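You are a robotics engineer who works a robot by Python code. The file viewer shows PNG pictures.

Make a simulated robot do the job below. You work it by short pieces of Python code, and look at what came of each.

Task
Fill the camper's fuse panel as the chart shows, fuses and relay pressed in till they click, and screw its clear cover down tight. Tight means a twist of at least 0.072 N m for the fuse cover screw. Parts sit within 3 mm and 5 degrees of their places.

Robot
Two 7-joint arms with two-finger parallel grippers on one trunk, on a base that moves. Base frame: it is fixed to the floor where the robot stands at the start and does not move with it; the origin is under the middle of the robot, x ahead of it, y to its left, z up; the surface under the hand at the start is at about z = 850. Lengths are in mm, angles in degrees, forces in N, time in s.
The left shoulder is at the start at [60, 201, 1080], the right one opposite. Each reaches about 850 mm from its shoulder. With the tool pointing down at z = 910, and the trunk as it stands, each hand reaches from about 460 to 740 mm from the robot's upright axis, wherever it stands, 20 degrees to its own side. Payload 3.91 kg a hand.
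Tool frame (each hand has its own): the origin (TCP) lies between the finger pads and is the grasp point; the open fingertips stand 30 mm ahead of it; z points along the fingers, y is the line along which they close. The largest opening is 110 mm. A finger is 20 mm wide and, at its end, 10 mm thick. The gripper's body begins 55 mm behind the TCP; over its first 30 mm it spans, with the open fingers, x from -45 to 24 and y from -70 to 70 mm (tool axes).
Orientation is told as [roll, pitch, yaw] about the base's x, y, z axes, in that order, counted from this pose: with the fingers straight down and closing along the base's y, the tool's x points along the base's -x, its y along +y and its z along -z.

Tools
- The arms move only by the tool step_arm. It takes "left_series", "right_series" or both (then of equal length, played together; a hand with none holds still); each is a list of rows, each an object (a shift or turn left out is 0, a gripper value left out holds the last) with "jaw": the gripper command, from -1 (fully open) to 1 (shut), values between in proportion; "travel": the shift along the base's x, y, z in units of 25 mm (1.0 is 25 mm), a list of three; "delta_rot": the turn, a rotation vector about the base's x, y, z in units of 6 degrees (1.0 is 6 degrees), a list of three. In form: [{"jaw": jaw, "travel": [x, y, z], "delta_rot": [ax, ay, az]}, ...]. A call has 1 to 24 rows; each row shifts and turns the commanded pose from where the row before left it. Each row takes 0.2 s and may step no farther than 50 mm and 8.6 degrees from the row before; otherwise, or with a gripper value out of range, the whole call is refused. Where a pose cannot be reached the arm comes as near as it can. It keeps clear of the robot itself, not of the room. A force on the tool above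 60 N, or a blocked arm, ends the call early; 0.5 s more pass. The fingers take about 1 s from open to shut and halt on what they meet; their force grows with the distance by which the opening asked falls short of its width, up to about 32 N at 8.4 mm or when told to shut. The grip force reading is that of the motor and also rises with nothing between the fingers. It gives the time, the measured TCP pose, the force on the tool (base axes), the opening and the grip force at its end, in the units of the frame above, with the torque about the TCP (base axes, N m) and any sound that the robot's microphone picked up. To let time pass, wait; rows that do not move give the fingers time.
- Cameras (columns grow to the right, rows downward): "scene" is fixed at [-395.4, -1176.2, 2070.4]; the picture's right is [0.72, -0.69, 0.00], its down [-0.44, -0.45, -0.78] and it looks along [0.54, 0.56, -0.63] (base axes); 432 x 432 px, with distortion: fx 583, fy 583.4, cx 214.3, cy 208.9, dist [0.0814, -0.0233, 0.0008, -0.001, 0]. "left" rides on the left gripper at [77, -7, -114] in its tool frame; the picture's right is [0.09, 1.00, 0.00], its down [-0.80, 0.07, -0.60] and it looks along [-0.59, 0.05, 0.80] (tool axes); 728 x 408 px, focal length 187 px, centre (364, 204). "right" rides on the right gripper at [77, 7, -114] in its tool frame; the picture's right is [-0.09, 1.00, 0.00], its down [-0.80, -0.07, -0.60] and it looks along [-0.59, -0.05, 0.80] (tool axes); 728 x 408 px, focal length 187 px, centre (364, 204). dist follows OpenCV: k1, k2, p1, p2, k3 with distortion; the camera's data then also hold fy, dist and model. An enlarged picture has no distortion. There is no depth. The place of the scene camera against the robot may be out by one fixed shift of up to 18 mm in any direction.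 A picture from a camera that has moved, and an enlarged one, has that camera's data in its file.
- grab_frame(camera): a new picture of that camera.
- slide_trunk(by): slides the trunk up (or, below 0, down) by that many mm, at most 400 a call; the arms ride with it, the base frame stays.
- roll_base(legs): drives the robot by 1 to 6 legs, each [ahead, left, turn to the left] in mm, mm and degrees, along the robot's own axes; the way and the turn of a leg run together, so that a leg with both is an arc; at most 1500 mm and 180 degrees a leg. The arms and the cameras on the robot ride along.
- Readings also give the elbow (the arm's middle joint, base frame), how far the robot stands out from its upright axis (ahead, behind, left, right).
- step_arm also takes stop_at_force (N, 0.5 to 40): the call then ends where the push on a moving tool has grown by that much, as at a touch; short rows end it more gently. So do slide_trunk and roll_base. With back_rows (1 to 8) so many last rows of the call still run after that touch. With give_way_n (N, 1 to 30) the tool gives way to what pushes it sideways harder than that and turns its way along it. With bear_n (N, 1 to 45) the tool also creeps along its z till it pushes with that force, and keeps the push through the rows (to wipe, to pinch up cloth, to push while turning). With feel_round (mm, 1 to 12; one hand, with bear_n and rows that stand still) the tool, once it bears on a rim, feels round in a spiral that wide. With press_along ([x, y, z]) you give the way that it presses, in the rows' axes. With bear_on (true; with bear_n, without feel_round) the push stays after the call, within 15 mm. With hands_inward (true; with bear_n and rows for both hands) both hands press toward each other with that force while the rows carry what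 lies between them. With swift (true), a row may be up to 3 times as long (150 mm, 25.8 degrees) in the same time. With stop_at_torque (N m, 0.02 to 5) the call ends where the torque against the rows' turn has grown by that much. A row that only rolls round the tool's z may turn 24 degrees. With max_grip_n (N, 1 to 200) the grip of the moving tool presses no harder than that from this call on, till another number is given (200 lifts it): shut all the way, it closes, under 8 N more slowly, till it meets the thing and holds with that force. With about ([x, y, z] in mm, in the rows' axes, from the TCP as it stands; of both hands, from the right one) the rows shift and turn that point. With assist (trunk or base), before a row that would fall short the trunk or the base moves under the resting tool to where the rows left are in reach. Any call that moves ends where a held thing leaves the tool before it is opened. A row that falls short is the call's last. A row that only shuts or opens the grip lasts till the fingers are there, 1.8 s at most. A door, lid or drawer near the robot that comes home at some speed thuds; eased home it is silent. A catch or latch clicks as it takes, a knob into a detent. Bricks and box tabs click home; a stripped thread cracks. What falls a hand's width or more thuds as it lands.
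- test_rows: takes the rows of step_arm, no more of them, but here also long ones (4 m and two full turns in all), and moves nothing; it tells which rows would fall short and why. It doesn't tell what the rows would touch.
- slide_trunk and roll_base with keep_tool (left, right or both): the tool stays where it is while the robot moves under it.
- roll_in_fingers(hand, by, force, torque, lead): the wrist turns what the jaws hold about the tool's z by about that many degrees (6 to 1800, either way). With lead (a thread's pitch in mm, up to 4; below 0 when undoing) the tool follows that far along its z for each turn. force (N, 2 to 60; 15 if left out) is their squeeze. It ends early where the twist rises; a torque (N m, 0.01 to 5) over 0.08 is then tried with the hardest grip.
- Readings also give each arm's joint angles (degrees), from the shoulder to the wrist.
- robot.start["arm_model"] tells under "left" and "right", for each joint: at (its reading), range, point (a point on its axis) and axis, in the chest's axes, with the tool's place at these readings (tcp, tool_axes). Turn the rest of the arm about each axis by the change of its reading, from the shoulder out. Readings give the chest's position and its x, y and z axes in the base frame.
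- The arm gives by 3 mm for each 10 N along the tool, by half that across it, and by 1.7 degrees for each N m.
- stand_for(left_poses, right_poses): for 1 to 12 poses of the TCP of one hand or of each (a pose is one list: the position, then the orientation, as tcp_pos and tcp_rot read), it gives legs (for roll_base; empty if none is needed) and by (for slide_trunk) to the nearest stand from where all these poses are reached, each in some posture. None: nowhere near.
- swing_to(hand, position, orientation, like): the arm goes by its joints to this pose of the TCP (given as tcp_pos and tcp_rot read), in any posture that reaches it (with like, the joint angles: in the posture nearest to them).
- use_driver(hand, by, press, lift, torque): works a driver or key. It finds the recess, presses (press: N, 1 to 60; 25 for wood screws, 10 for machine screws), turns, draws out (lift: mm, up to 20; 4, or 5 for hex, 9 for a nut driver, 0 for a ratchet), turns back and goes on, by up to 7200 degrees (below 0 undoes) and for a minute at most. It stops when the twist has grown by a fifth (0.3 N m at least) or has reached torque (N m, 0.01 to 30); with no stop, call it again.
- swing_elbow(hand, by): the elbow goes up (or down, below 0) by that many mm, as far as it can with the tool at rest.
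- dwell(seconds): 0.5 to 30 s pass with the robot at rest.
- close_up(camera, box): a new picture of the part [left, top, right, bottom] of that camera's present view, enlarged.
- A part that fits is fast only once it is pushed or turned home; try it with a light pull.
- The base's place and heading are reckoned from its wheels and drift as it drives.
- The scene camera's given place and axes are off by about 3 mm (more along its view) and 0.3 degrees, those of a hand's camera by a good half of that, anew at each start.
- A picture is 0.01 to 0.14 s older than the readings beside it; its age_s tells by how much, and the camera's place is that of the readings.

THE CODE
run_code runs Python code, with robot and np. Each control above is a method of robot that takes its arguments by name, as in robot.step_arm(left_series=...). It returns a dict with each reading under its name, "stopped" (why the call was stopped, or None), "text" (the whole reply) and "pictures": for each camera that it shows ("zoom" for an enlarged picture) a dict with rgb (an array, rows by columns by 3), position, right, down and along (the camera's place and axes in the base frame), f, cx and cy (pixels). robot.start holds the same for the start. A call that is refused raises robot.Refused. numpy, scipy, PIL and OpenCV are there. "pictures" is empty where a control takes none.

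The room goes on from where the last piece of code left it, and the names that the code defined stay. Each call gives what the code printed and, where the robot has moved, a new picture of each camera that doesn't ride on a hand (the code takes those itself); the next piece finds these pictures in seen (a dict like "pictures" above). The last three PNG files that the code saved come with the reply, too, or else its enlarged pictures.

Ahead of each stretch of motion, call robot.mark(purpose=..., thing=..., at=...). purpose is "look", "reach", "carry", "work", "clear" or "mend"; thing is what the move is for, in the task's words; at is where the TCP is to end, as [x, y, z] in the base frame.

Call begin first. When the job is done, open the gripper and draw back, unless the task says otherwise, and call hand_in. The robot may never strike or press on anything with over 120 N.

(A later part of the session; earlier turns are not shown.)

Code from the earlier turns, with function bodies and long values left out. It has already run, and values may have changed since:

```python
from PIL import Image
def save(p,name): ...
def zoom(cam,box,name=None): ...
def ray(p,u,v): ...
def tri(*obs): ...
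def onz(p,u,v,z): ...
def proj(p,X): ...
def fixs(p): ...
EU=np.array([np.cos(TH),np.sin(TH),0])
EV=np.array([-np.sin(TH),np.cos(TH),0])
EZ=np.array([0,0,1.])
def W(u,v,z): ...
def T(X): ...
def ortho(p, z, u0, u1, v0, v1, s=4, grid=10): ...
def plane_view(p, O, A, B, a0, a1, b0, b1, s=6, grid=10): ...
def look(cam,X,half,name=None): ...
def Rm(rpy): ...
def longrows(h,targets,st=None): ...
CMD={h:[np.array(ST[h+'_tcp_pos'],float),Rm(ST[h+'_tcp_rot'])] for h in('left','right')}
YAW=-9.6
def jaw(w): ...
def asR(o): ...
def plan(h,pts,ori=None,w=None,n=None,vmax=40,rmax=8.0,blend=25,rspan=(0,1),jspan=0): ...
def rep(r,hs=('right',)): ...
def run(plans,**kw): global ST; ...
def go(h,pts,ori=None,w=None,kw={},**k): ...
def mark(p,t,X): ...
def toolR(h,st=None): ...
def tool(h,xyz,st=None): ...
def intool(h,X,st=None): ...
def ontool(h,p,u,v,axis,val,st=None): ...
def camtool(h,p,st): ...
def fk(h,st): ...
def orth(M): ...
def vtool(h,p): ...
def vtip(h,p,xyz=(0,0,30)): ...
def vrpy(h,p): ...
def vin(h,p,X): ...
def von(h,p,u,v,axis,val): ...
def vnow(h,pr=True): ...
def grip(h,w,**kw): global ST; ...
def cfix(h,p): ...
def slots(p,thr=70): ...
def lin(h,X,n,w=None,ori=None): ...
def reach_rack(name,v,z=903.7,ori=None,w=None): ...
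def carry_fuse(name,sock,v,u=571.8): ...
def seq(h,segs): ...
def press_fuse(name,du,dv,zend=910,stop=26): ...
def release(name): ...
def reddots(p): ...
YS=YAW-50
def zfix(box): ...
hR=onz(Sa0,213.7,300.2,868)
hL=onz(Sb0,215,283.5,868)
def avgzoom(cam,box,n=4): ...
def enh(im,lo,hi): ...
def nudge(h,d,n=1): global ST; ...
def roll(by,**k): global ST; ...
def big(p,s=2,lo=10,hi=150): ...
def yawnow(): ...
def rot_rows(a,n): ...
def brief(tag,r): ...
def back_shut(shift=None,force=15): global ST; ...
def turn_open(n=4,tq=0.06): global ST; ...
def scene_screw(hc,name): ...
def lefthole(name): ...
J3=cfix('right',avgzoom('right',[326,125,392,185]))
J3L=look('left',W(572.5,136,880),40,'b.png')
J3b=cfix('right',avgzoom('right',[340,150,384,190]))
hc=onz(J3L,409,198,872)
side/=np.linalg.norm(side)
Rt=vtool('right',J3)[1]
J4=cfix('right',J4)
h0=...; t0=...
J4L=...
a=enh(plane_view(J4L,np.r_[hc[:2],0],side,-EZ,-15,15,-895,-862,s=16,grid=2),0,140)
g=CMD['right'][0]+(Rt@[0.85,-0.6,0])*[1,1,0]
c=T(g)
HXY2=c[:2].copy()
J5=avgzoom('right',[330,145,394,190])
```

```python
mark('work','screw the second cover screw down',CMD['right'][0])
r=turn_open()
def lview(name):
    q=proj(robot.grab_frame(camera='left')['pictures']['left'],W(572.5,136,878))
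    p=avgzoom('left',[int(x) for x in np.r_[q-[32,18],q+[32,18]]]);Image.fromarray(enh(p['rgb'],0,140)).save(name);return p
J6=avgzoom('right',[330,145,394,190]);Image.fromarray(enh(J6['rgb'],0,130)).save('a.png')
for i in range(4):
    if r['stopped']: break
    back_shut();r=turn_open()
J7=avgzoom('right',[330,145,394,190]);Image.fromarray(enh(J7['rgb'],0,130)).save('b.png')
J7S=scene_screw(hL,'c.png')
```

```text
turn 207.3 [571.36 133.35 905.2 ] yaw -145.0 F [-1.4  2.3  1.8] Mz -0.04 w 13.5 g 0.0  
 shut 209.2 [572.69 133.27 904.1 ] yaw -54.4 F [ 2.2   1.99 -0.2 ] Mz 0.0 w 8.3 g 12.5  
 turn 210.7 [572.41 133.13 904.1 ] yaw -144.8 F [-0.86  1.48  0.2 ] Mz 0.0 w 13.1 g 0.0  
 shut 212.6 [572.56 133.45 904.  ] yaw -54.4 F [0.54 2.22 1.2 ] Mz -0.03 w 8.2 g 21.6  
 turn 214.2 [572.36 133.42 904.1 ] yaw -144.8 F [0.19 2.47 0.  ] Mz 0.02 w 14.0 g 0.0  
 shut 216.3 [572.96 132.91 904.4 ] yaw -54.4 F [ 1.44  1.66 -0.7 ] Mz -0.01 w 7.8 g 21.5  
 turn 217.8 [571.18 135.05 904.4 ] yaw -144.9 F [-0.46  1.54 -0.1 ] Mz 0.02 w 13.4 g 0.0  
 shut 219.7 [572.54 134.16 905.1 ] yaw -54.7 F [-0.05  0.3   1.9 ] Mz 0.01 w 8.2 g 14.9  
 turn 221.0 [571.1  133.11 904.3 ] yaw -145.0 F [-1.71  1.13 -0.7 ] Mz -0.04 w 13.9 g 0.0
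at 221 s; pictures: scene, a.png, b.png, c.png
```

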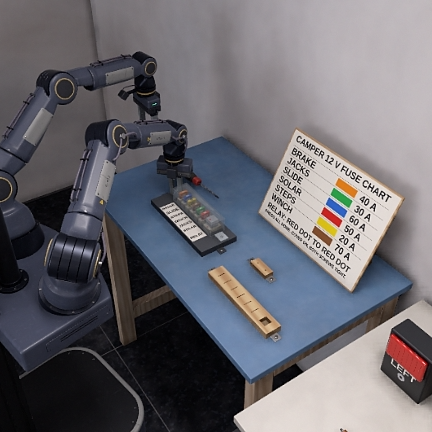

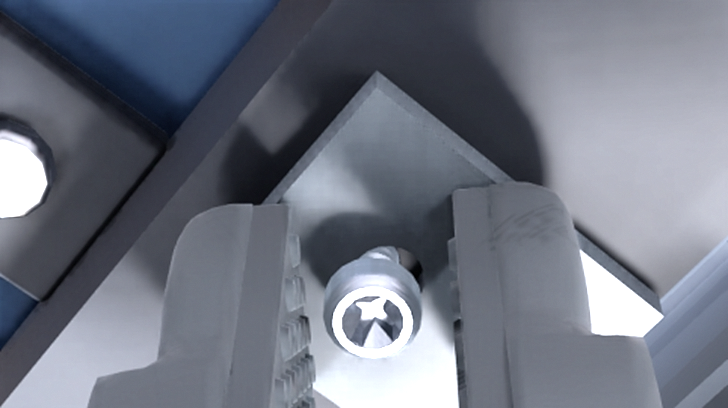

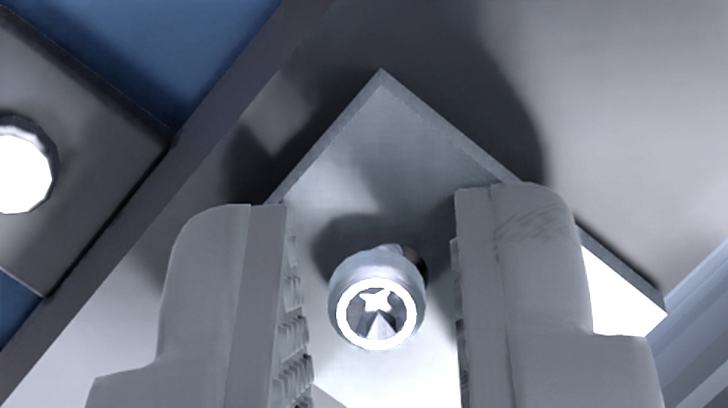

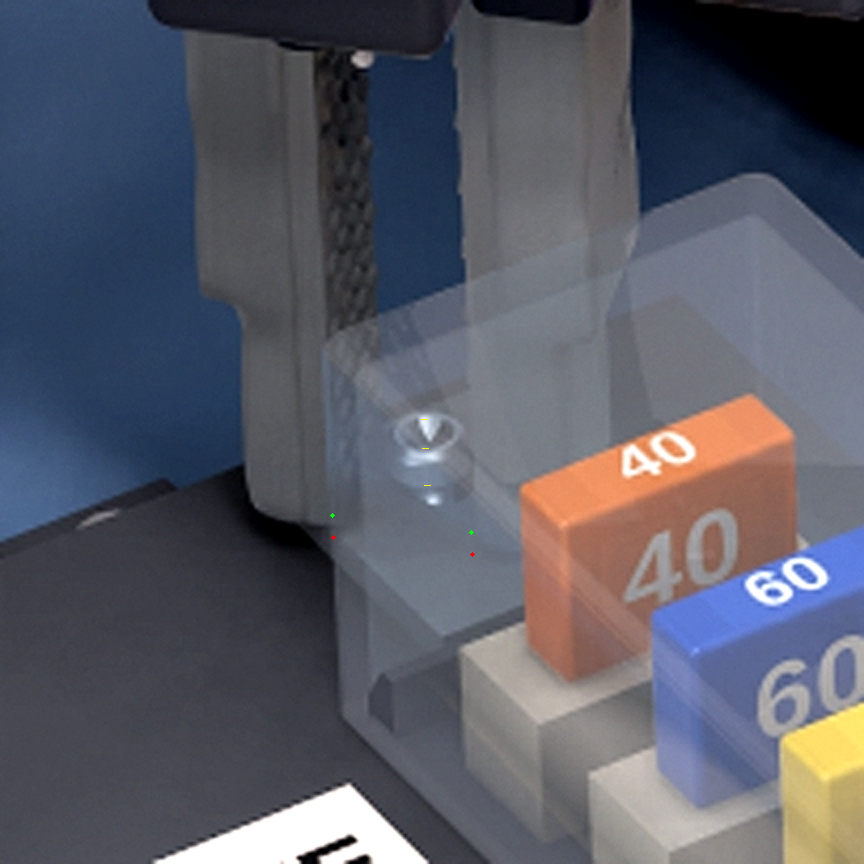

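```python
YA,YB=YAW-49,YAW-129
for i in range(16):
    back_shut(0.6*EV+0.2*EU if i==0 else None);r=turn_open(n=4 if i<9 else 5)
    if r['stopped']: break
J7=avgzoom('right',[330,145,394,190]);Image.fromarray(enh(J7['rgb'],0,130)).save('a.png')
J7L=lview('b.png')
J7S=scene_screw(hL,'c.png')
```

```text
shut 223.1 [571.47 134.49 905.3 ] yaw -58.8 F [-0.64 -1.02 -0.5 ] Mz 0.04 w 8.1 g 12.8  
 turn 224.8 [571.85 134.65 905.2 ] yaw -138.8 F [-0.18 -0.13  0.2 ] Mz 0.05 w 14.0 g 0.1  
 shut 226.9 [571.74 134.13 905.3 ] yaw -58.5 F [-0.44 -0.38 -0.8 ] Mz -0.01 w 8.2 g 13.5  
 turn 228.2 [572.11 135.51 903.7 ] yaw -138.8 F [ 0.2   0.03 -0.5 ] Mz 0.04 w 14.2 g 0.0  
 shut 230.1 [572.2  134.41 905.1 ] yaw -58.6 F [-0.81  0.57  0.7 ] Mz 0.01 w 8.5 g 10.5  
 turn 231.6 [572.74 134.19 904.7 ] yaw -138.9 F [-0.48 -0.18  0.  ] Mz 0.01 w 14.1 g 0.1  
 shut 233.7 [572.6  133.26 905.  ] yaw -58.6 F [1.56 0.37 2.1 ] Mz 0.0 w 8.4 g 14.4  
 turn 235.2 [573.36 134.71 904.9 ] yaw -138.7 F [-1.08 -0.18 -0.3 ] Mz 0.0 w 13.3 g 0.0  
 shut 237.3 [573.78 134.67 905.  ] yaw -58.7 F [-1.89 -0.22 -0.6 ] Mz 0.01 w 8.4 g 20.9  
 turn 239.2 [572.76 134.1  903.5 ] yaw -138.9 F [0.05 0.31 0.1 ] Mz 0.02 w 13.8 g 0.1  
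 shut 241.1 [571.91 132.53 904.9 ] yaw -58.4 F [2.3  0.19 0.1 ] Mz -0.03 w 8.2 g 13.5  
 turn 242.6 [570.68 134.96 904.3 ] yaw -138.7 F [-0.46 -0.28  0.2 ] Mz 0.05 w 14.3 g 0.1  
 shut 244.9 [571.03 134.72 904.6 ] yaw -58.7 F [-1.76 -1.01  3.3 ] Mz -0.01 w 7.9 g 24.3  
 turn 246.5 [572.81 133.8  904.8 ] yaw -139.0 F [ 0.   -1.22  0.  ] Mz -0.01 w 14.1 g 0.0  
 shut 248.6 [572.07 133.98 906.1 ] yaw -58.5 F [-0.66  0.29  3.1 ] Mz 0.01 w 8.4 g 14.5  
 turn 250.3 [572.13 134.8  903.4 ] yaw -138.9 F [0.02 0.51 0.2 ] Mz -0.01 w 14.2 g 0.1  
 shut 252.2 [571.64 132.89 903.8 ] yaw -58.7 F [-0.81 -0.03  2.4 ] Mz 0.01 w 8.1 g 13.4  
 turn 253.7 [571.63 132.99 903.3 ] yaw -138.8 F [-0.08  0.49  0.3 ] Mz 0.0 w 14.2 g 0.0  
 shut 255.6 [571.72 133.01 903.5 ] yaw -58.5 F [-0.41  0.03  1.7 ] Mz -0.01 w 8.4 g 12.9  
 turn 257.1 [571.97 132.75 903.4 ] yaw -138.9 F [ 0.79 -0.47 -0.3 ] Mz -0.01 w 14.0 g 0.0  
 shut 259.2 [571.86 132.83 903.3 ] yaw -58.6 F [-1.23  0.7  -1.2 ] Mz 0.0 w 8.3 g 15.1  
 turn 260.9 [572.1  132.57 903.5 ] yaw -138.9 F [ 0.45 -0.84 -0.1 ] Mz 0.0 w 14.5 g 0.0  
 shut 262.8 [573.32 133.78 902.8 ] yaw -58.7 F [-0.15  0.28  0.6 ] Mz -0.01 w 8.7 g 14.2  
 turn 264.4 [573.24 133.67 905.2 ] yaw -139.0 F [ 0.08  0.72 -0.2 ] Mz -0.04 w 13.1 g 0.1  
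 shut 266.3 [571.71 132.5  903.3 ] yaw -58.8 F [-1.08 -0.18  0.6 ] Mz 0.01 w 8.2 g 21.5  
 turn 268.2 [571.39 134.98 904.7 ] yaw -133.7 F [ 0.48  0.18 -0.2 ] Mz 0.03 w 14.2 g 0.1 stopped in row 6 (right hand): the torque grew by the amount asked; the commanded pose is now the measured one
at 268 s; pictures: scene, a.png, b.png, c.png
```

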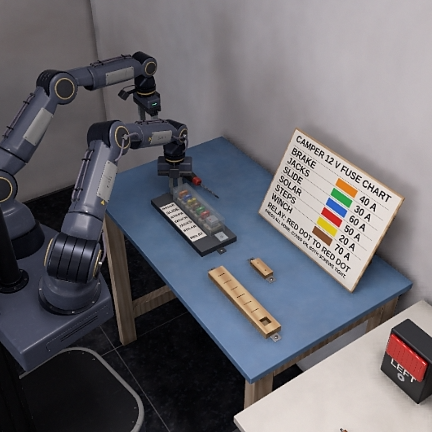

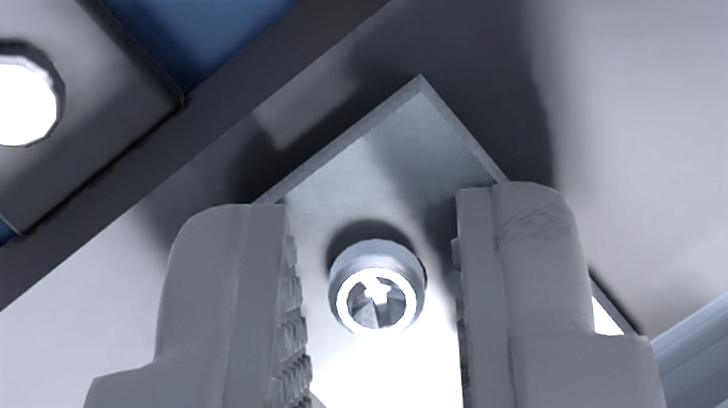

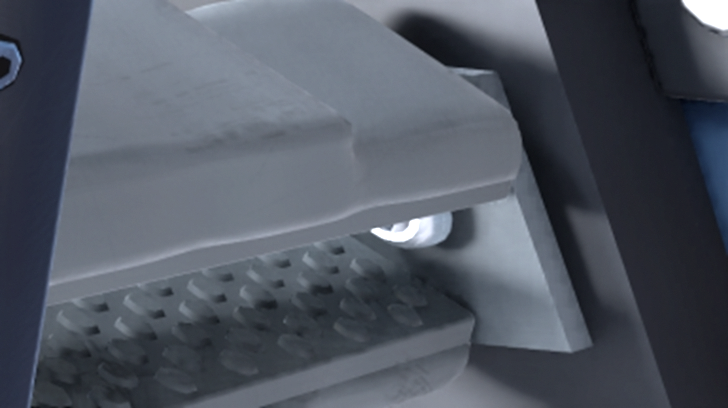

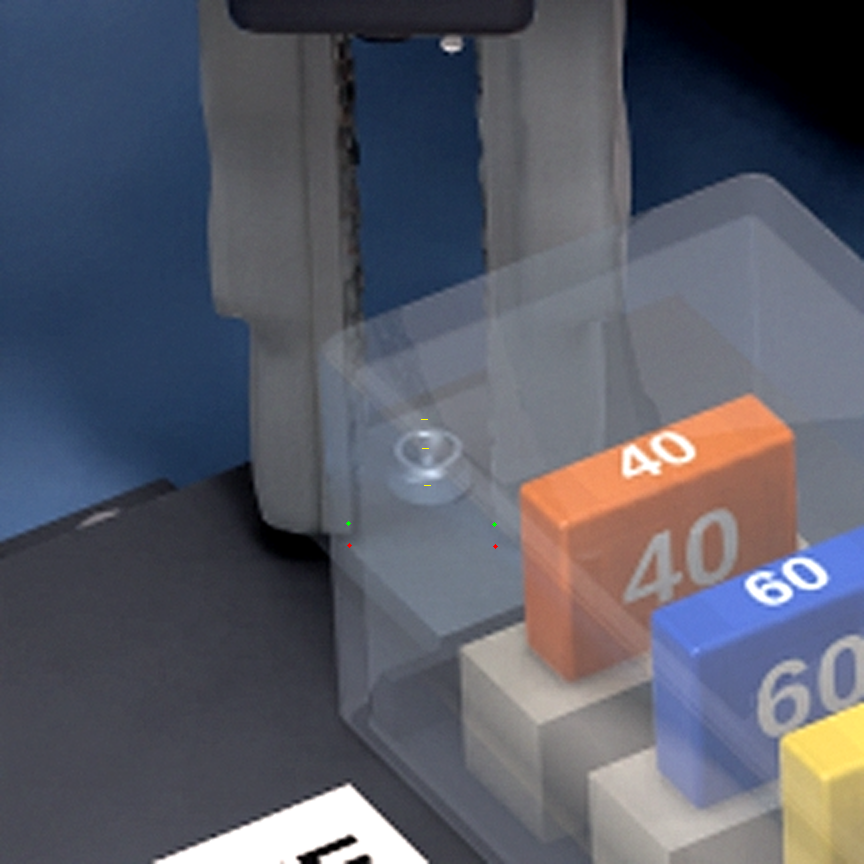

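```python
mark('work','tighten the second cover screw',CMD['right'][0])
r=back_shut(force=26)
Ta=avgzoom('right',[340,160,384,190]);Image.fromarray(enh(Ta['rgb'],0,130)).save('a.png')
r=robot.step_arm(right_series=rot_rows(-36,24),stop_at_torque=0.11);ST=r;brief('tighten',r);rep(r)
CMD['right'][1]=Rm([0,0,r['right_tcp_rot'][2]])
Tb=avgzoom('right',[340,160,384,190]);Image.fromarray(enh(Tb['rgb'],0,130)).save('b.png')
```

```text
shut 270.2 [571.36 135.18 904.2 ] yaw -58.8 F [1.26 2.14 0.2 ] Mz -0.02 w 8.1 g 24.3  
tighten 274.6 [571.28 135.06 904.2 ] yaw -86.0 F [ 0.95  2.19 -0.4 ] Mz -0.01 w 8.0 g 23.9 stopped in row 20 (right hand): the torque grew by the amount asked; the commanded pose is now the measured one 
right t 274.6 uvz [571.28 135.06 904.2 ] cmd [574.02 135.67 902.6 ] rot [-0.4, -0.6, -86.0] F [ 0.95  2.19 -0.4 ] M [0.06, -0.09, -0.01] w 8.0 g 23.9 stop stopped in row 20 (right hand): the torque grew by the amount asked; the commanded pose is now the measured one
    ["right joints allow a turn about the tool's z of: [80.0, -300.0]", 'stopped in row 20 (right hand): the torque grew by the amount asked; the commanded pose is now the measured one']
at 275 s; pictures: scene, a.png, b.png
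```

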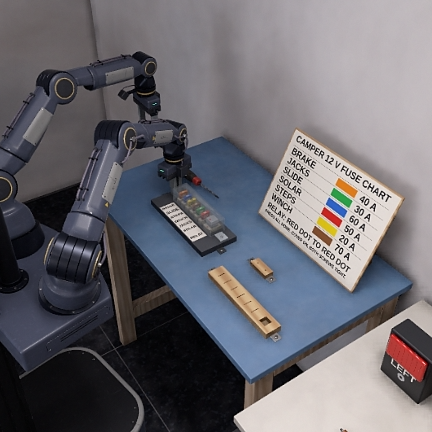

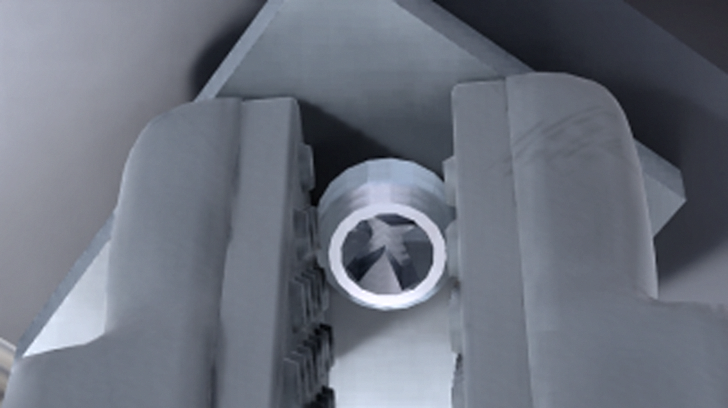

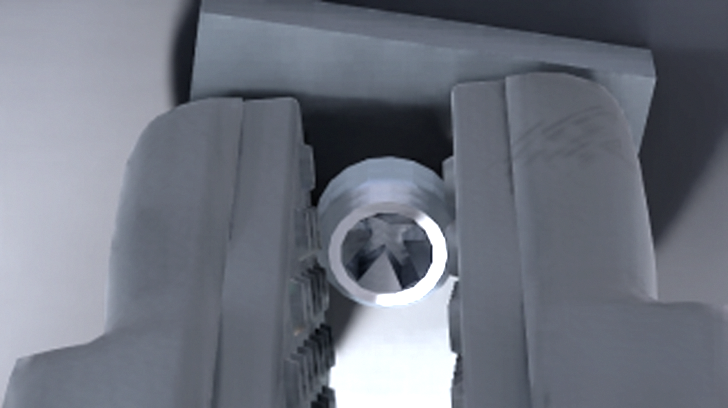

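```python
r=robot.step_arm(right_series=rot_rows(-8,4),stop_at_torque=0.17);ST=r;brief('tighten',r);rep(r)
CMD['right'][1]=Rm([0,0,r['right_tcp_rot'][2]])
Tc=avgzoom('right',[340,160,384,190]);Image.fromarray(enh(Tc['rgb'],0,130)).save('a.png')
```

```text
tighten 275.6 [571.29 134.96 904.2 ] yaw -93.5 F [ 0.62  1.73 -0.8 ] Mz -0.02 w 8.0 g 24.1  
right t 275.6 uvz [571.29 134.96 904.2 ] cmd [574.02 135.67 902.6 ] rot [-0.4, -0.4, -93.5] F [ 0.62  1.73 -0.8 ] M [0.09, -0.04, -0.02] w 8.0 g 24.1 stop None
    ["right joints allow a turn about the tool's z of: [70.0, -310.0]"]
at 276 s; pictures: scene, a.png
```

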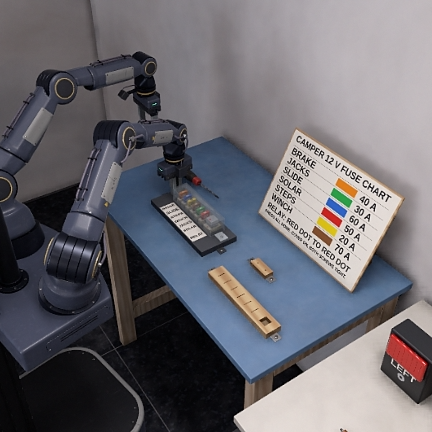

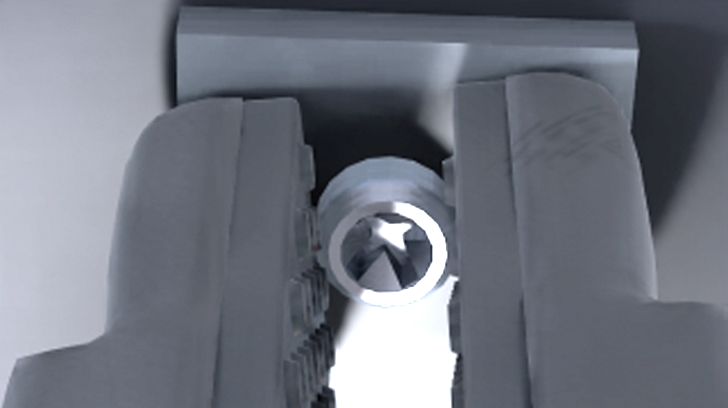

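```python
r=robot.step_arm(right_series=rot_rows(-9,6),stop_at_torque=0.09);ST=r;brief('test',r);rep(r)
CMD['right'][1]=Rm([0,0,r['right_tcp_rot'][2]])
```

```text
test 276.5 [571.29 134.96 904.2 ] yaw -95.8 F [-2.27 -0.99 -0.1 ] Mz -0.03 w 8.0 g 24.3 stopped in row 3 (right hand): the torque grew by the amount asked; the commanded pose is now the measured one 
right t 276.5 uvz [571.29 134.96 904.2 ] cmd [574.02 135.67 902.6 ] rot [-0.7, -0.4, -95.8] F [-2.27 -0.99 -0.1 ] M [-0.01, 0.09, -0.03] w 8.0 g 24.3 stop stopped in row 3 (right hand): the torque grew by the amount asked; the commanded pose is now the measured one
    ["right joints allow a turn about the tool's z of: [70.0, -310.0]", 'stopped in row 3 (right hand): the torque grew by the amount asked; the commanded pose is now the measured one']
at 277 s; pictures: scene
```

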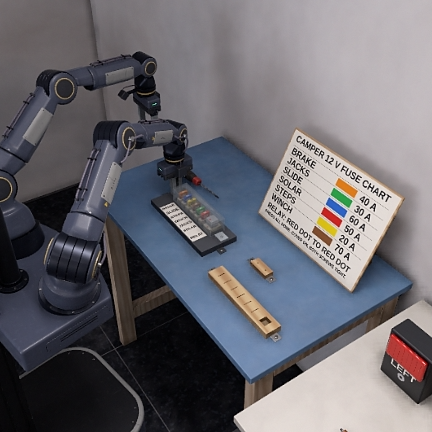

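```python
c=T(CMD['right'][0]);mark('clear','second cover screw',W(c[0],c[1],960))
r=grip('right',15)
CMD['right'][1]=Rm(r['right_tcp_rot'])
g=W(574.2,-136.3,914)
mark('reach','first cover screw',W(574.2,-135.6,903))
r=go('right',[W(c[0],c[1],968),W(574.2,-136.3,968),g],YAW-55,blend=18,rspan=(0.18,0.85))
M1=cfix('right',avgzoom('right',[330,140,394,190]));Image.fromarray(enh(M1['rgb'],0,150)).save('a.png')
J8L=lview('b.png');print(vrpy('right',M1))
M1S=scene_screw(hR,'c.png')
```

```text
right t 277.3 uvz [572.27 133.4  904.2 ] cmd [574.02 135.67 902.6 ] rot [-0.7, -0.4, -95.8] F [-0.25 -0.35  0.1 ] M [0.02, 0.0, 0.02] w 15.0 g 0.0 stop None
    ["right joints allow a turn about the tool's z of: [70.0, -310.0]"]
right t 280.4 uvz [ 572.84 -138.61  915.5 ] cmd [ 574.2 -136.3  914. ] rot [0.1, -0.1, -64.6] F [-0.35  0.25 -0.2 ] M [0.01, -0.02, 0.0] w 15.0 g 0.0 stop None
    ["right joints allow a turn about the tool's z of: [150.0, -270.0]"]
[  0.22   0.   -64.57]
at 280 s; pictures: scene, a.png, b.png, c.png
```

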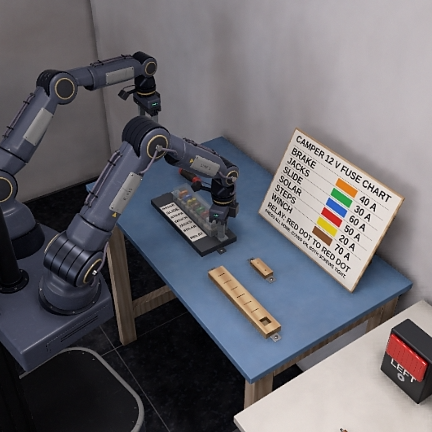

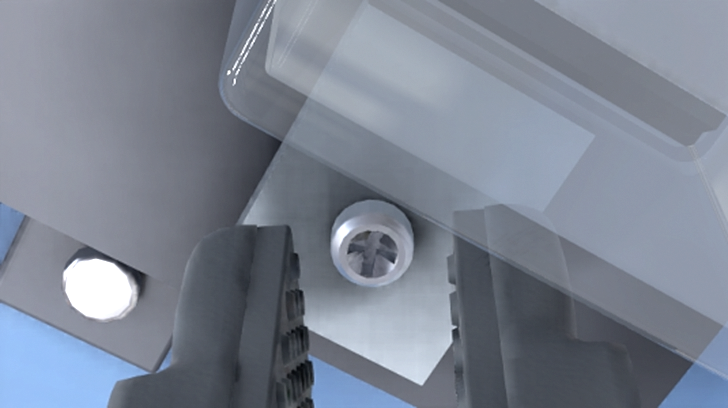

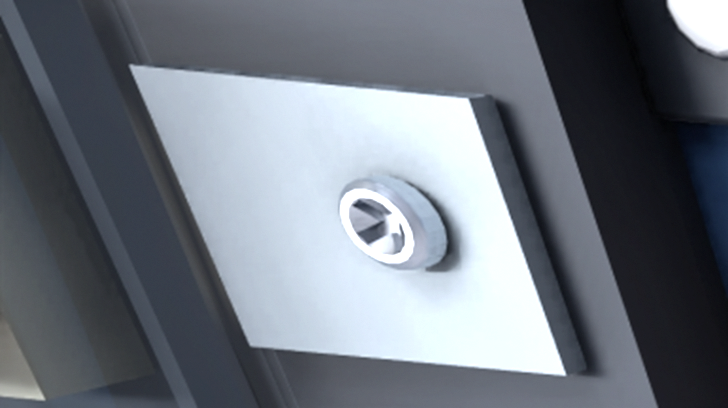

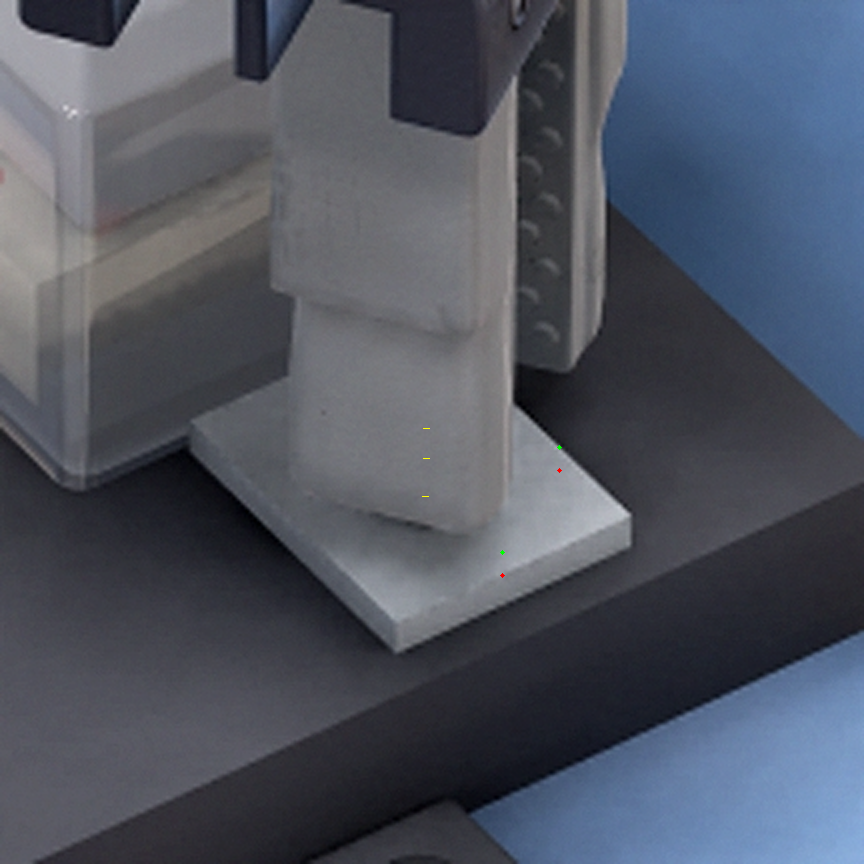

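```python
print('ref',von('right',Ta,387.5,254,2,26.2))
for h in(36.5,37.5,38.5): print(h,von('right',M1,372,254,2,h))
for z in(870.5,871.5,872.5):
    cs=[onz(M1,*q,z) for q in[(365,2),(597,134),(422,385)]];print(z,np.linalg.norm(cs[0]-cs[1]),np.linalg.norm(cs[1]-cs[2]))
s=von('right',M1,372,254,2,37.5);Rt=vtool('right',M1)[1]
g=CMD['right'][0]+(Rt@[s[0]-1.0,s[1]-0.3,0])*[1,1,0];c=T(g);print(c)
r=run({'right':seq('right',[(W(c[0],c[1],910),1),(W(c[0],c[1],902.6),3)])},stop_at_force=3)
CMD['right'][0]=W(c[0],c[1],902.6)
M2=cfix('right',avgzoom('right',[340,160,384,190]));Image.fromarray(enh(M2['rgb'],0,150)).save('a.png')
M2S=scene_screw(hR,'c.png')
```

```text
ref [ 0.55  0.31 26.2 ]
36.5 [ 2.48 -0.2  36.5 ]
37.5 [ 1.98 -0.25 37.5 ]
38.5 [ 1.48 -0.3  38.5 ]
870.5 28.7404274275343 36.55781353144613
871.5 28.55821341233684 36.32603736850628
872.5 28.375999397139495 36.09426120556645
[ 573.19 -135.81  914.  ]
right t 281.5 uvz [ 571.55 -137.    904.  ] cmd [ 573.19 -135.81  902.6 ] rot [0.1, -0.1, -64.6] F [-1.23  0.7   0.1 ] M [0.0, 0.02, 0.0] w 15.0 g 0.1 stop None
    ["right joints allow a turn about the tool's z of: [150.0, -270.0]"]
at 282 s; pictures: scene, a.png, c.png
```

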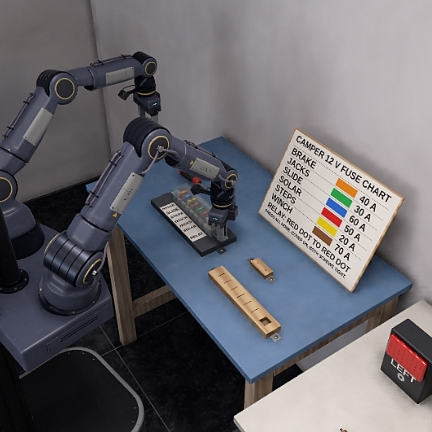

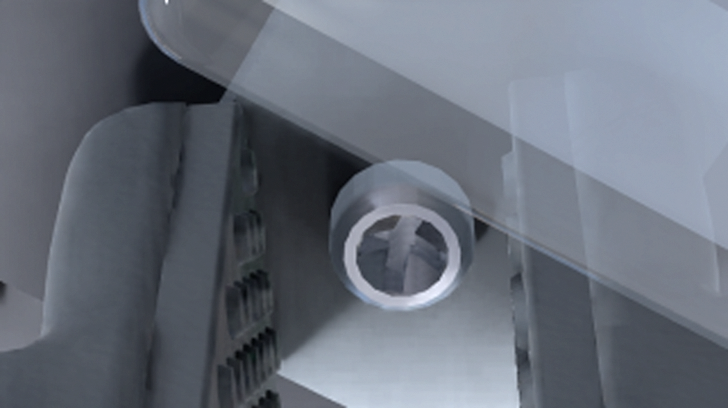

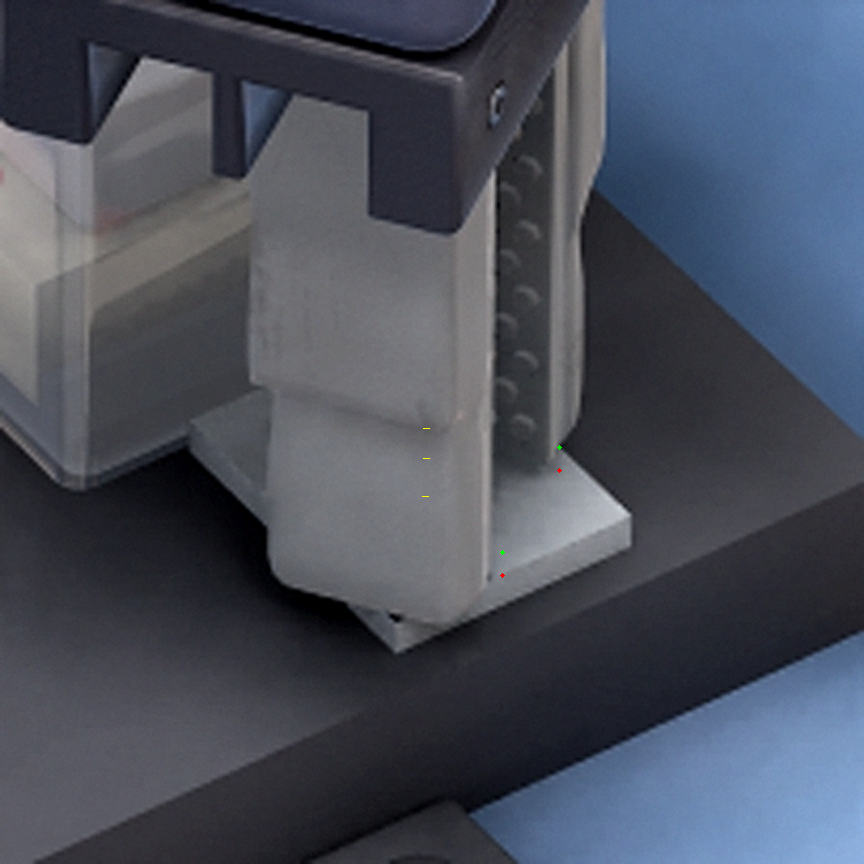

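```python
mark('work','tighten the first cover screw',CMD['right'][0])
d=(Rt@[-0.3,0.85,0])*[1,1,0]+[0,0,0.2]
r=robot.step_arm(right_series=[{'travel':list(d/25)},{'jaw':1}],max_grip_n=26);ST=r;CMD['right'][0]=CMD['right'][0]+d;brief('shut',r)
Ua=avgzoom('right',[340,160,384,190]);Image.fromarray(enh(Ua['rgb'],0,150)).save('a.png')
r=robot.step_arm(right_series=rot_rows(-30,3)+rot_rows(-38,19),stop_at_torque=0.12);ST=r;brief('tighten',r);rep(r)
CMD['right'][1]=Rm([0,0,r['right_tcp_rot'][2]])
Ub=avgzoom('right',[340,160,384,190]);Image.fromarray(enh(Ub['rgb'],0,150)).save('b.png')
M3S=scene_screw(hR,'c.png')
```

```text
shut 282.8 [ 570.83 -137.53  904.7 ] yaw -64.5 F [-1.44  2.5   1.  ] Mz 0.0 w 8.0 g 24.0  
tighten 287.5 [ 570.3  -137.42  904.6 ] yaw -132.5 F [-3.02 -0.11  0.7 ] Mz 0.04 w 8.0 g 24.1  
right t 287.5 uvz [ 570.3  -137.42  904.6 ] cmd [ 574.06 -135.57  902.8 ] rot [0.0, -0.2, -132.5] F [-3.02 -0.11  0.7 ] M [-0.02, 0.08, 0.04] w 8.0 g 24.1 stop None
    ["right joints allow a turn about the tool's z of: [80.0, -340.0]"]
at 287 s; pictures: scene, a.png, b.png, c.png
```

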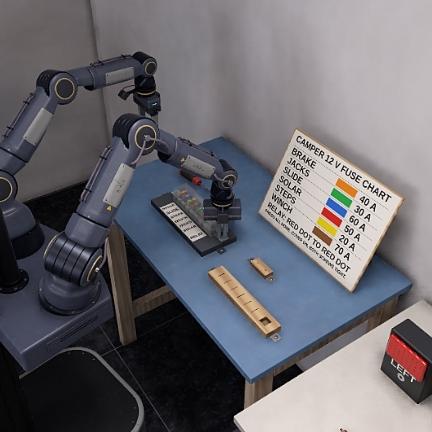

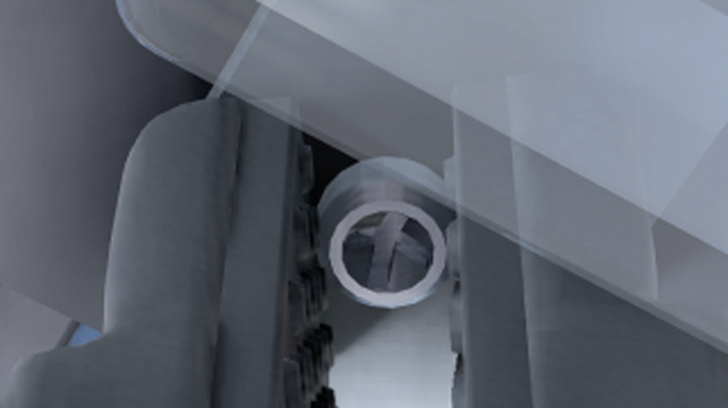

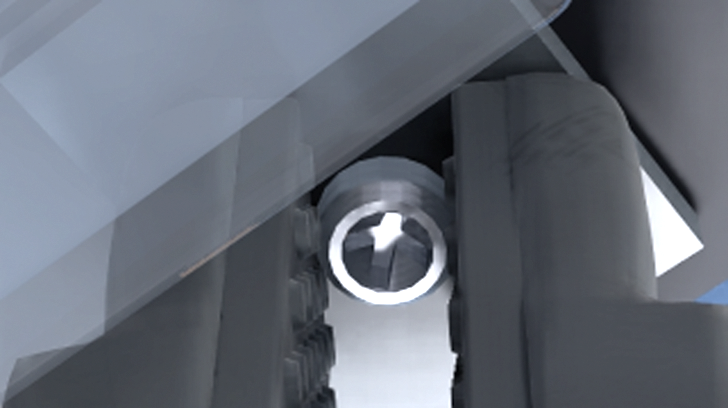

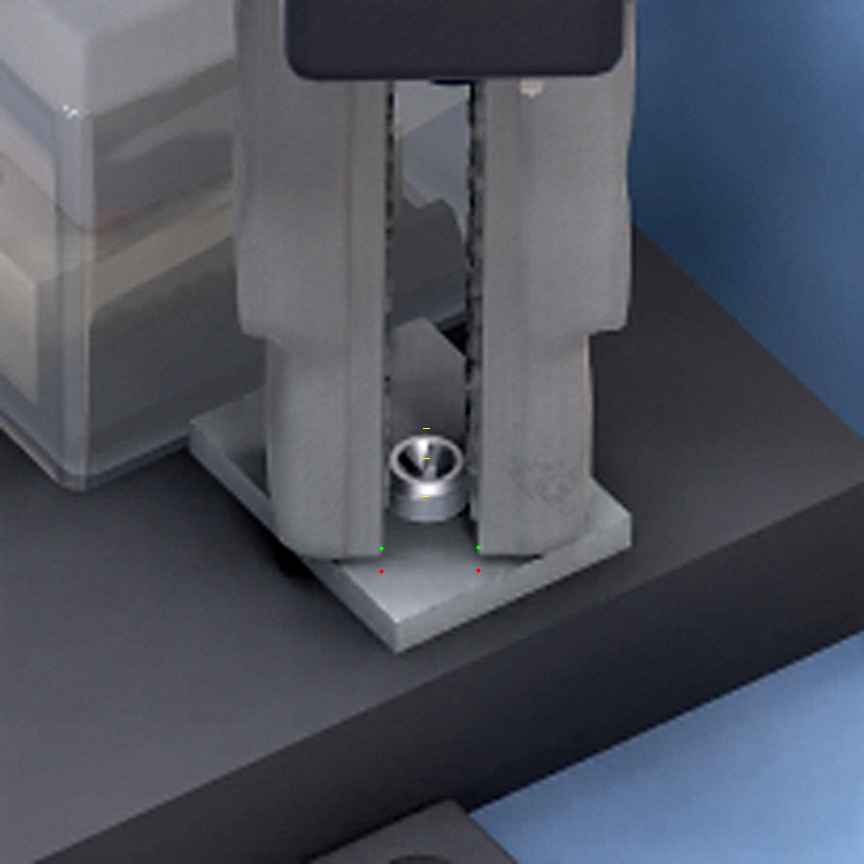

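```python
r=robot.step_arm(right_series=[{'jaw':jaw(13.8)}]+rot_rows(54,3)+[{'jaw':1}],max_grip_n=26);ST=r;brief('shut',r)
Ua=avgzoom('right',[340,160,384,190]);Image.fromarray(enh(Ua['rgb'],0,150)).save('a.png')
r=robot.step_arm(right_series=rot_rows(-42,24),stop_at_torque=0.12);ST=r;brief('tighten',r);rep(r)
CMD['right'][1]=Rm([0,0,r['right_tcp_rot'][2]])
Ub=avgzoom('right',[340,160,384,190]);Image.fromarray(enh(Ub['rgb'],0,150)).save('b.png')
M3S=scene_screw(hR,'c.png')
```

```text
shut 290.0 [ 570.71 -137.45  904.5 ] yaw -78.3 F [-2.36 -1.01 -0.6 ] Mz 0.02 w 8.0 g 25.3  
tighten 295.0 [ 570.29 -137.32  904.5 ] yaw -120.4 F [-2.22 -1.29  0.1 ] Mz 0.01 w 7.9 g 24.3  
right t 295.0 uvz [ 570.29 -137.32  904.5 ] cmd [ 574.06 -135.57  902.8 ] rot [0.2, -0.1, -120.4] F [-2.22 -1.29  0.1 ] M [0.01, 0.12, 0.01] w 7.9 g 24.3 stop None
    ["right joints allow a turn about the tool's z of: [90.0, -320.0]"]
at 295 s; pictures: scene, a.png, b.png, c.png
```

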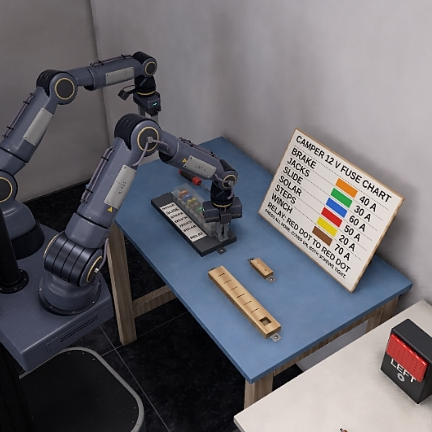

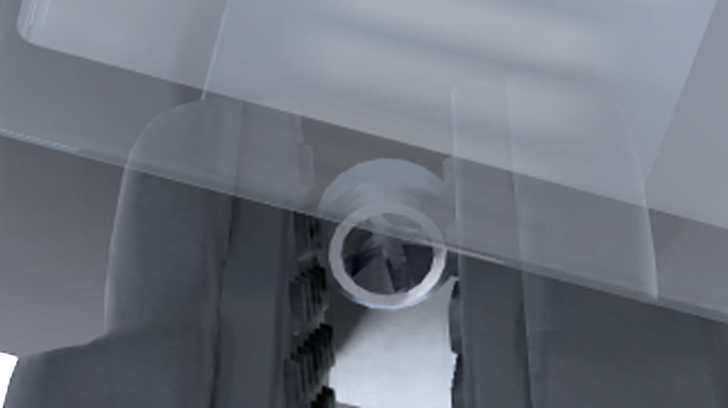

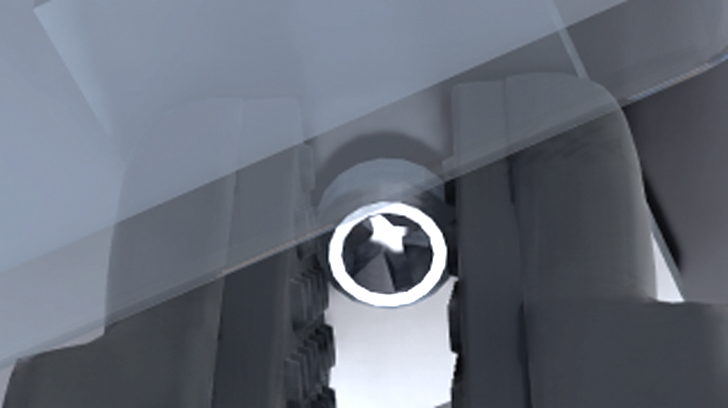

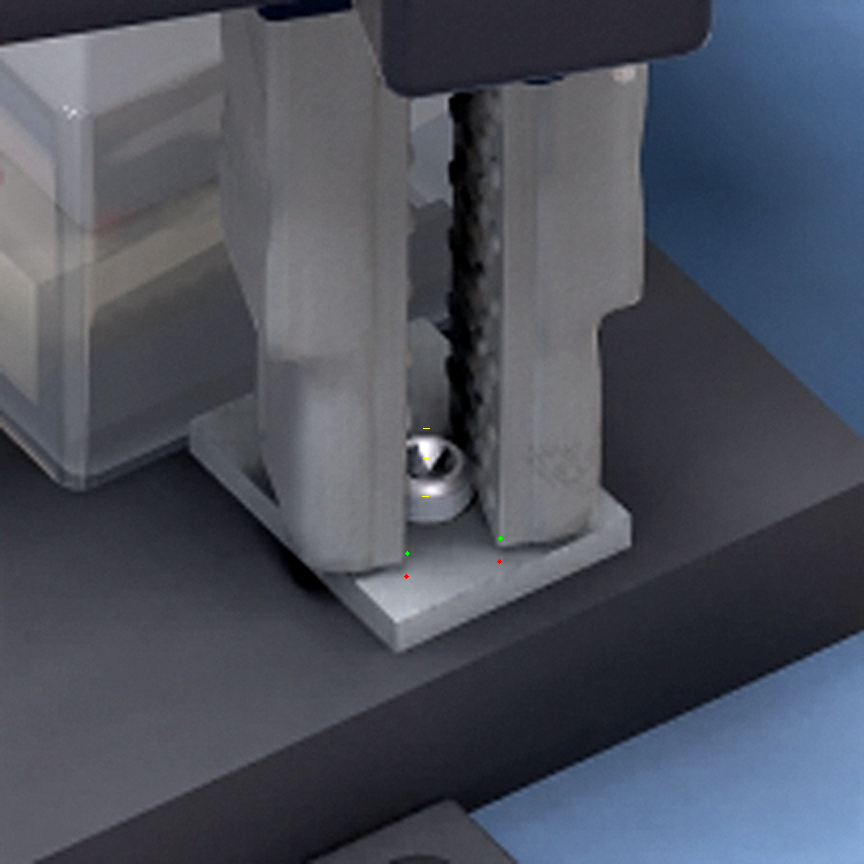

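```python
r=robot.step_arm(right_series=rot_rows(-10,5),stop_at_torque=0.095);ST=r;brief('test',r);rep(r)
CMD['right'][1]=Rm([0,0,r['right_tcp_rot'][2]])
Uc=avgzoom('right',[340,160,384,190]);Image.fromarray(enh(Uc['rgb'],0,110)).save('b.png')
```

```text
test 296.4 [ 570.39 -137.3   904.5 ] yaw -130.6 F [-3.9  -0.35  1.  ] Mz -0.01 w 7.9 g 24.8  
right t 296.4 uvz [ 570.39 -137.3   904.5 ] cmd [ 574.06 -135.57  902.8 ] rot [-0.1, -0.2, -130.6] F [-3.9  -0.35  1.  ] M [-0.07, 0.07, -0.01] w 7.9 g 24.8 stop None
    ["right joints allow a turn about the tool's z of: [80.0, -330.0]"]
at 296 s; pictures: scene, b.png
```

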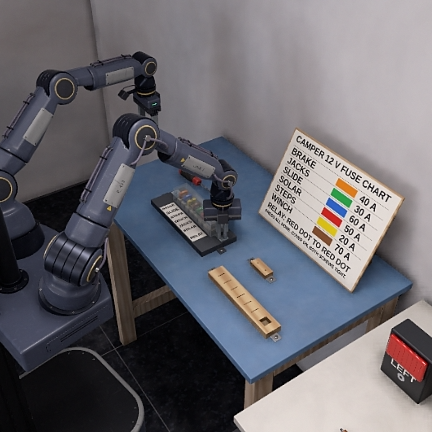

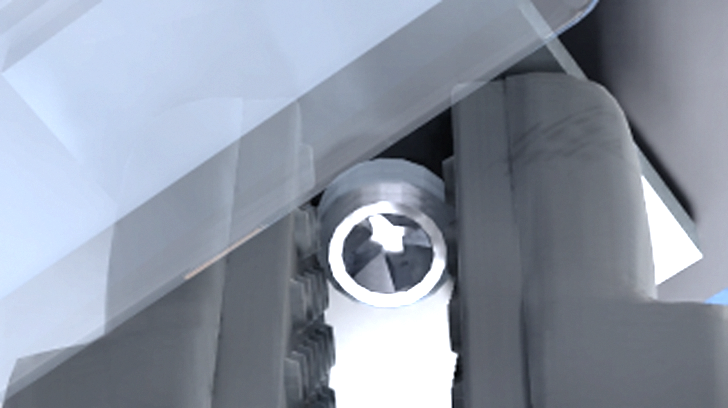

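```python
d=-0.4*EU
r=robot.step_arm(right_series=[{'jaw':jaw(13.8)},{'travel':list(d/25),'delta_rot':[0,0,8/6]}]+rot_rows(54,3)+[{'jaw':1}],max_grip_n=26);ST=r;CMD['right'][0]=CMD['right'][0]+d;brief('shut',r)
Ua=avgzoom('right',[340,160,384,190]);Image.fromarray(enh(Ua['rgb'],0,150)).save('a.png')
r=robot.step_arm(right_series=rot_rows(-60,24),stop_at_torque=0.06);ST=r;brief('0.06',r)
left_deg=r['right_tcp_rot'][2]+132
if r['stopped'] and left_deg>5:
    r=robot.step_arm(right_series=rot_rows(-left_deg,min(24,int(left_deg/2.4))),stop_at_torque=0.11);ST=r;brief('0.11',r)
rep(r)
CMD['right'][1]=Rm([0,0,r['right_tcp_rot'][2]])
Ub=avgzoom('right',[340,160,384,190]);Image.fromarray(enh(Ub['rgb'],0,150)).save('b.png')
M4S=scene_screw(hR,'c.png')
```

```text
shut 299.0 [ 570.58 -137.27  904.2 ] yaw -68.7 F [-0.08  1.1   0.5 ] Mz 0.03 w 8.0 g 24.2  
0.06 304.2 [ 570.39 -137.3   904.2 ] yaw -128.8 F [-2.54  1.8  -0.5 ] Mz 0.04 w 8.0 g 24.6  
right t 304.2 uvz [ 570.39 -137.3   904.2 ] cmd [ 573.66 -135.57  902.8 ] rot [0.0, 0.2, -128.8] F [-2.54  1.8  -0.5 ] M [0.02, 0.03, 0.04] w 8.0 g 24.6 stop None
    ["right joints allow a turn about the tool's z of: [80.0, -330.0]"]
at 304 s; pictures: scene, a.png, b.png, c.png
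```

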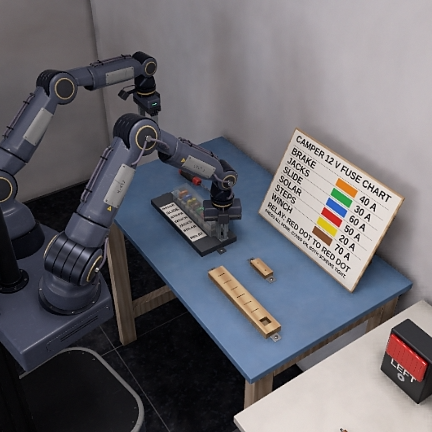

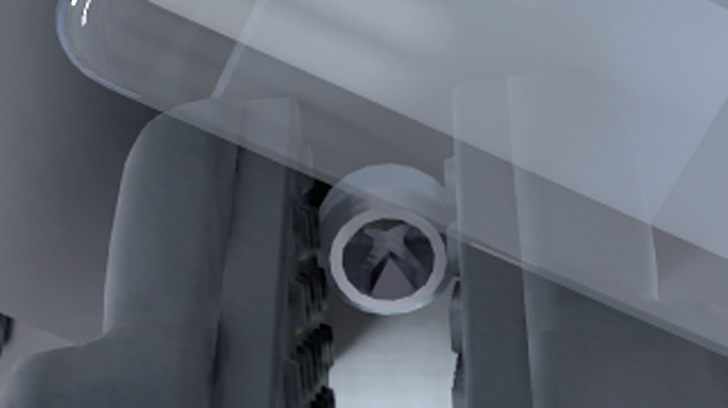

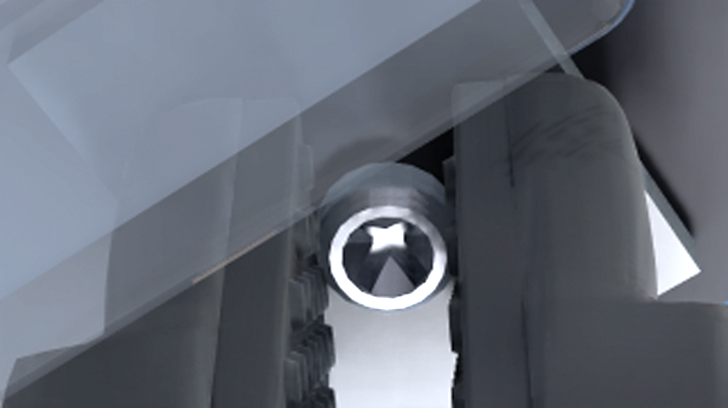

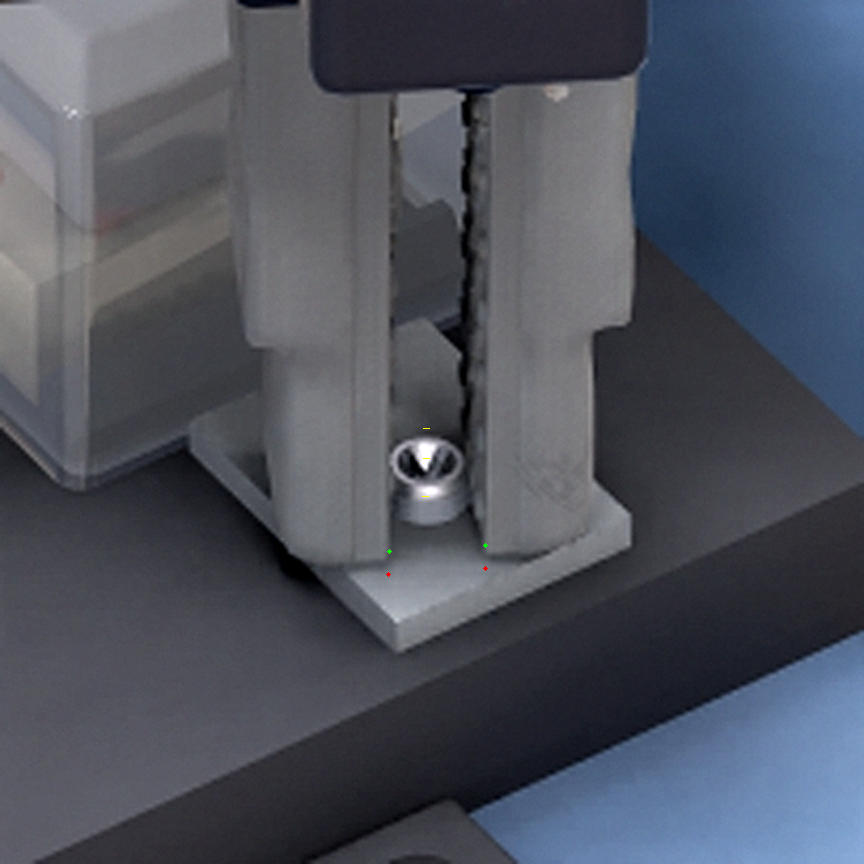

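```python
YA,YB=YAW-54,YAW-124
def regrip(force=26):
    global ST
    a=YA-yawnow();r=robot.step_arm(right_series=[{'jaw':jaw(13.8)}]+rot_rows(a,int(np.ceil(a/23.5)))+[{'jaw':1}],max_grip_n=force);ST=r;CMD['right'][1]=Rm([0,0,YA]);brief('shut',r);return r
def turn(n,tq,to=None):
    global ST
    to=YB if to is None else to
    r=robot.step_arm(right_series=rot_rows(to-yawnow(),n),stop_at_torque=tq);ST=r
    CMD['right'][1]=Rm([0,0,r['right_tcp_rot'][2] if r['stopped'] else to]);brief('turn',r)
    if 'heard' in r['text']: print(r['text'])
    return r
for i in range(2):
    regrip();r=turn(8,0.06)
    if r['stopped']: break
Ub=avgzoom('right',[340,160,384,190]);Image.fromarray(enh(Ub['rgb'],0,150)).save('b.png')
M5S=scene_screw(hR,'c.png')
```

```text
shut 306.5 [ 570.27 -137.22  904.9 ] yaw -63.2 F [ 0.51 -1.23  2.5 ] Mz 0.0 w 7.9 g 25.0  
turn 308.5 [ 570.37 -137.2   905.  ] yaw -133.3 F [-1.06  1.44  2.  ] Mz 0.01 w 7.4 g 26.3  
shut 311.7 [ 570.58 -137.27  904.9 ] yaw -63.5 F [ 1.13 -0.11  0.6 ] Mz 0.0 w 7.8 g 24.7  
turn 313.6 [ 570.48 -137.28  905.  ] yaw -117.8 F [ 0.49  0.69 -0.3 ] Mz -0.05 w 7.8 g 24.5 stopped in row 7 (right hand): the torque grew by the amount asked; the commanded pose is now the measured one
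at 314 s; pictures: scene, b.png, c.png
```

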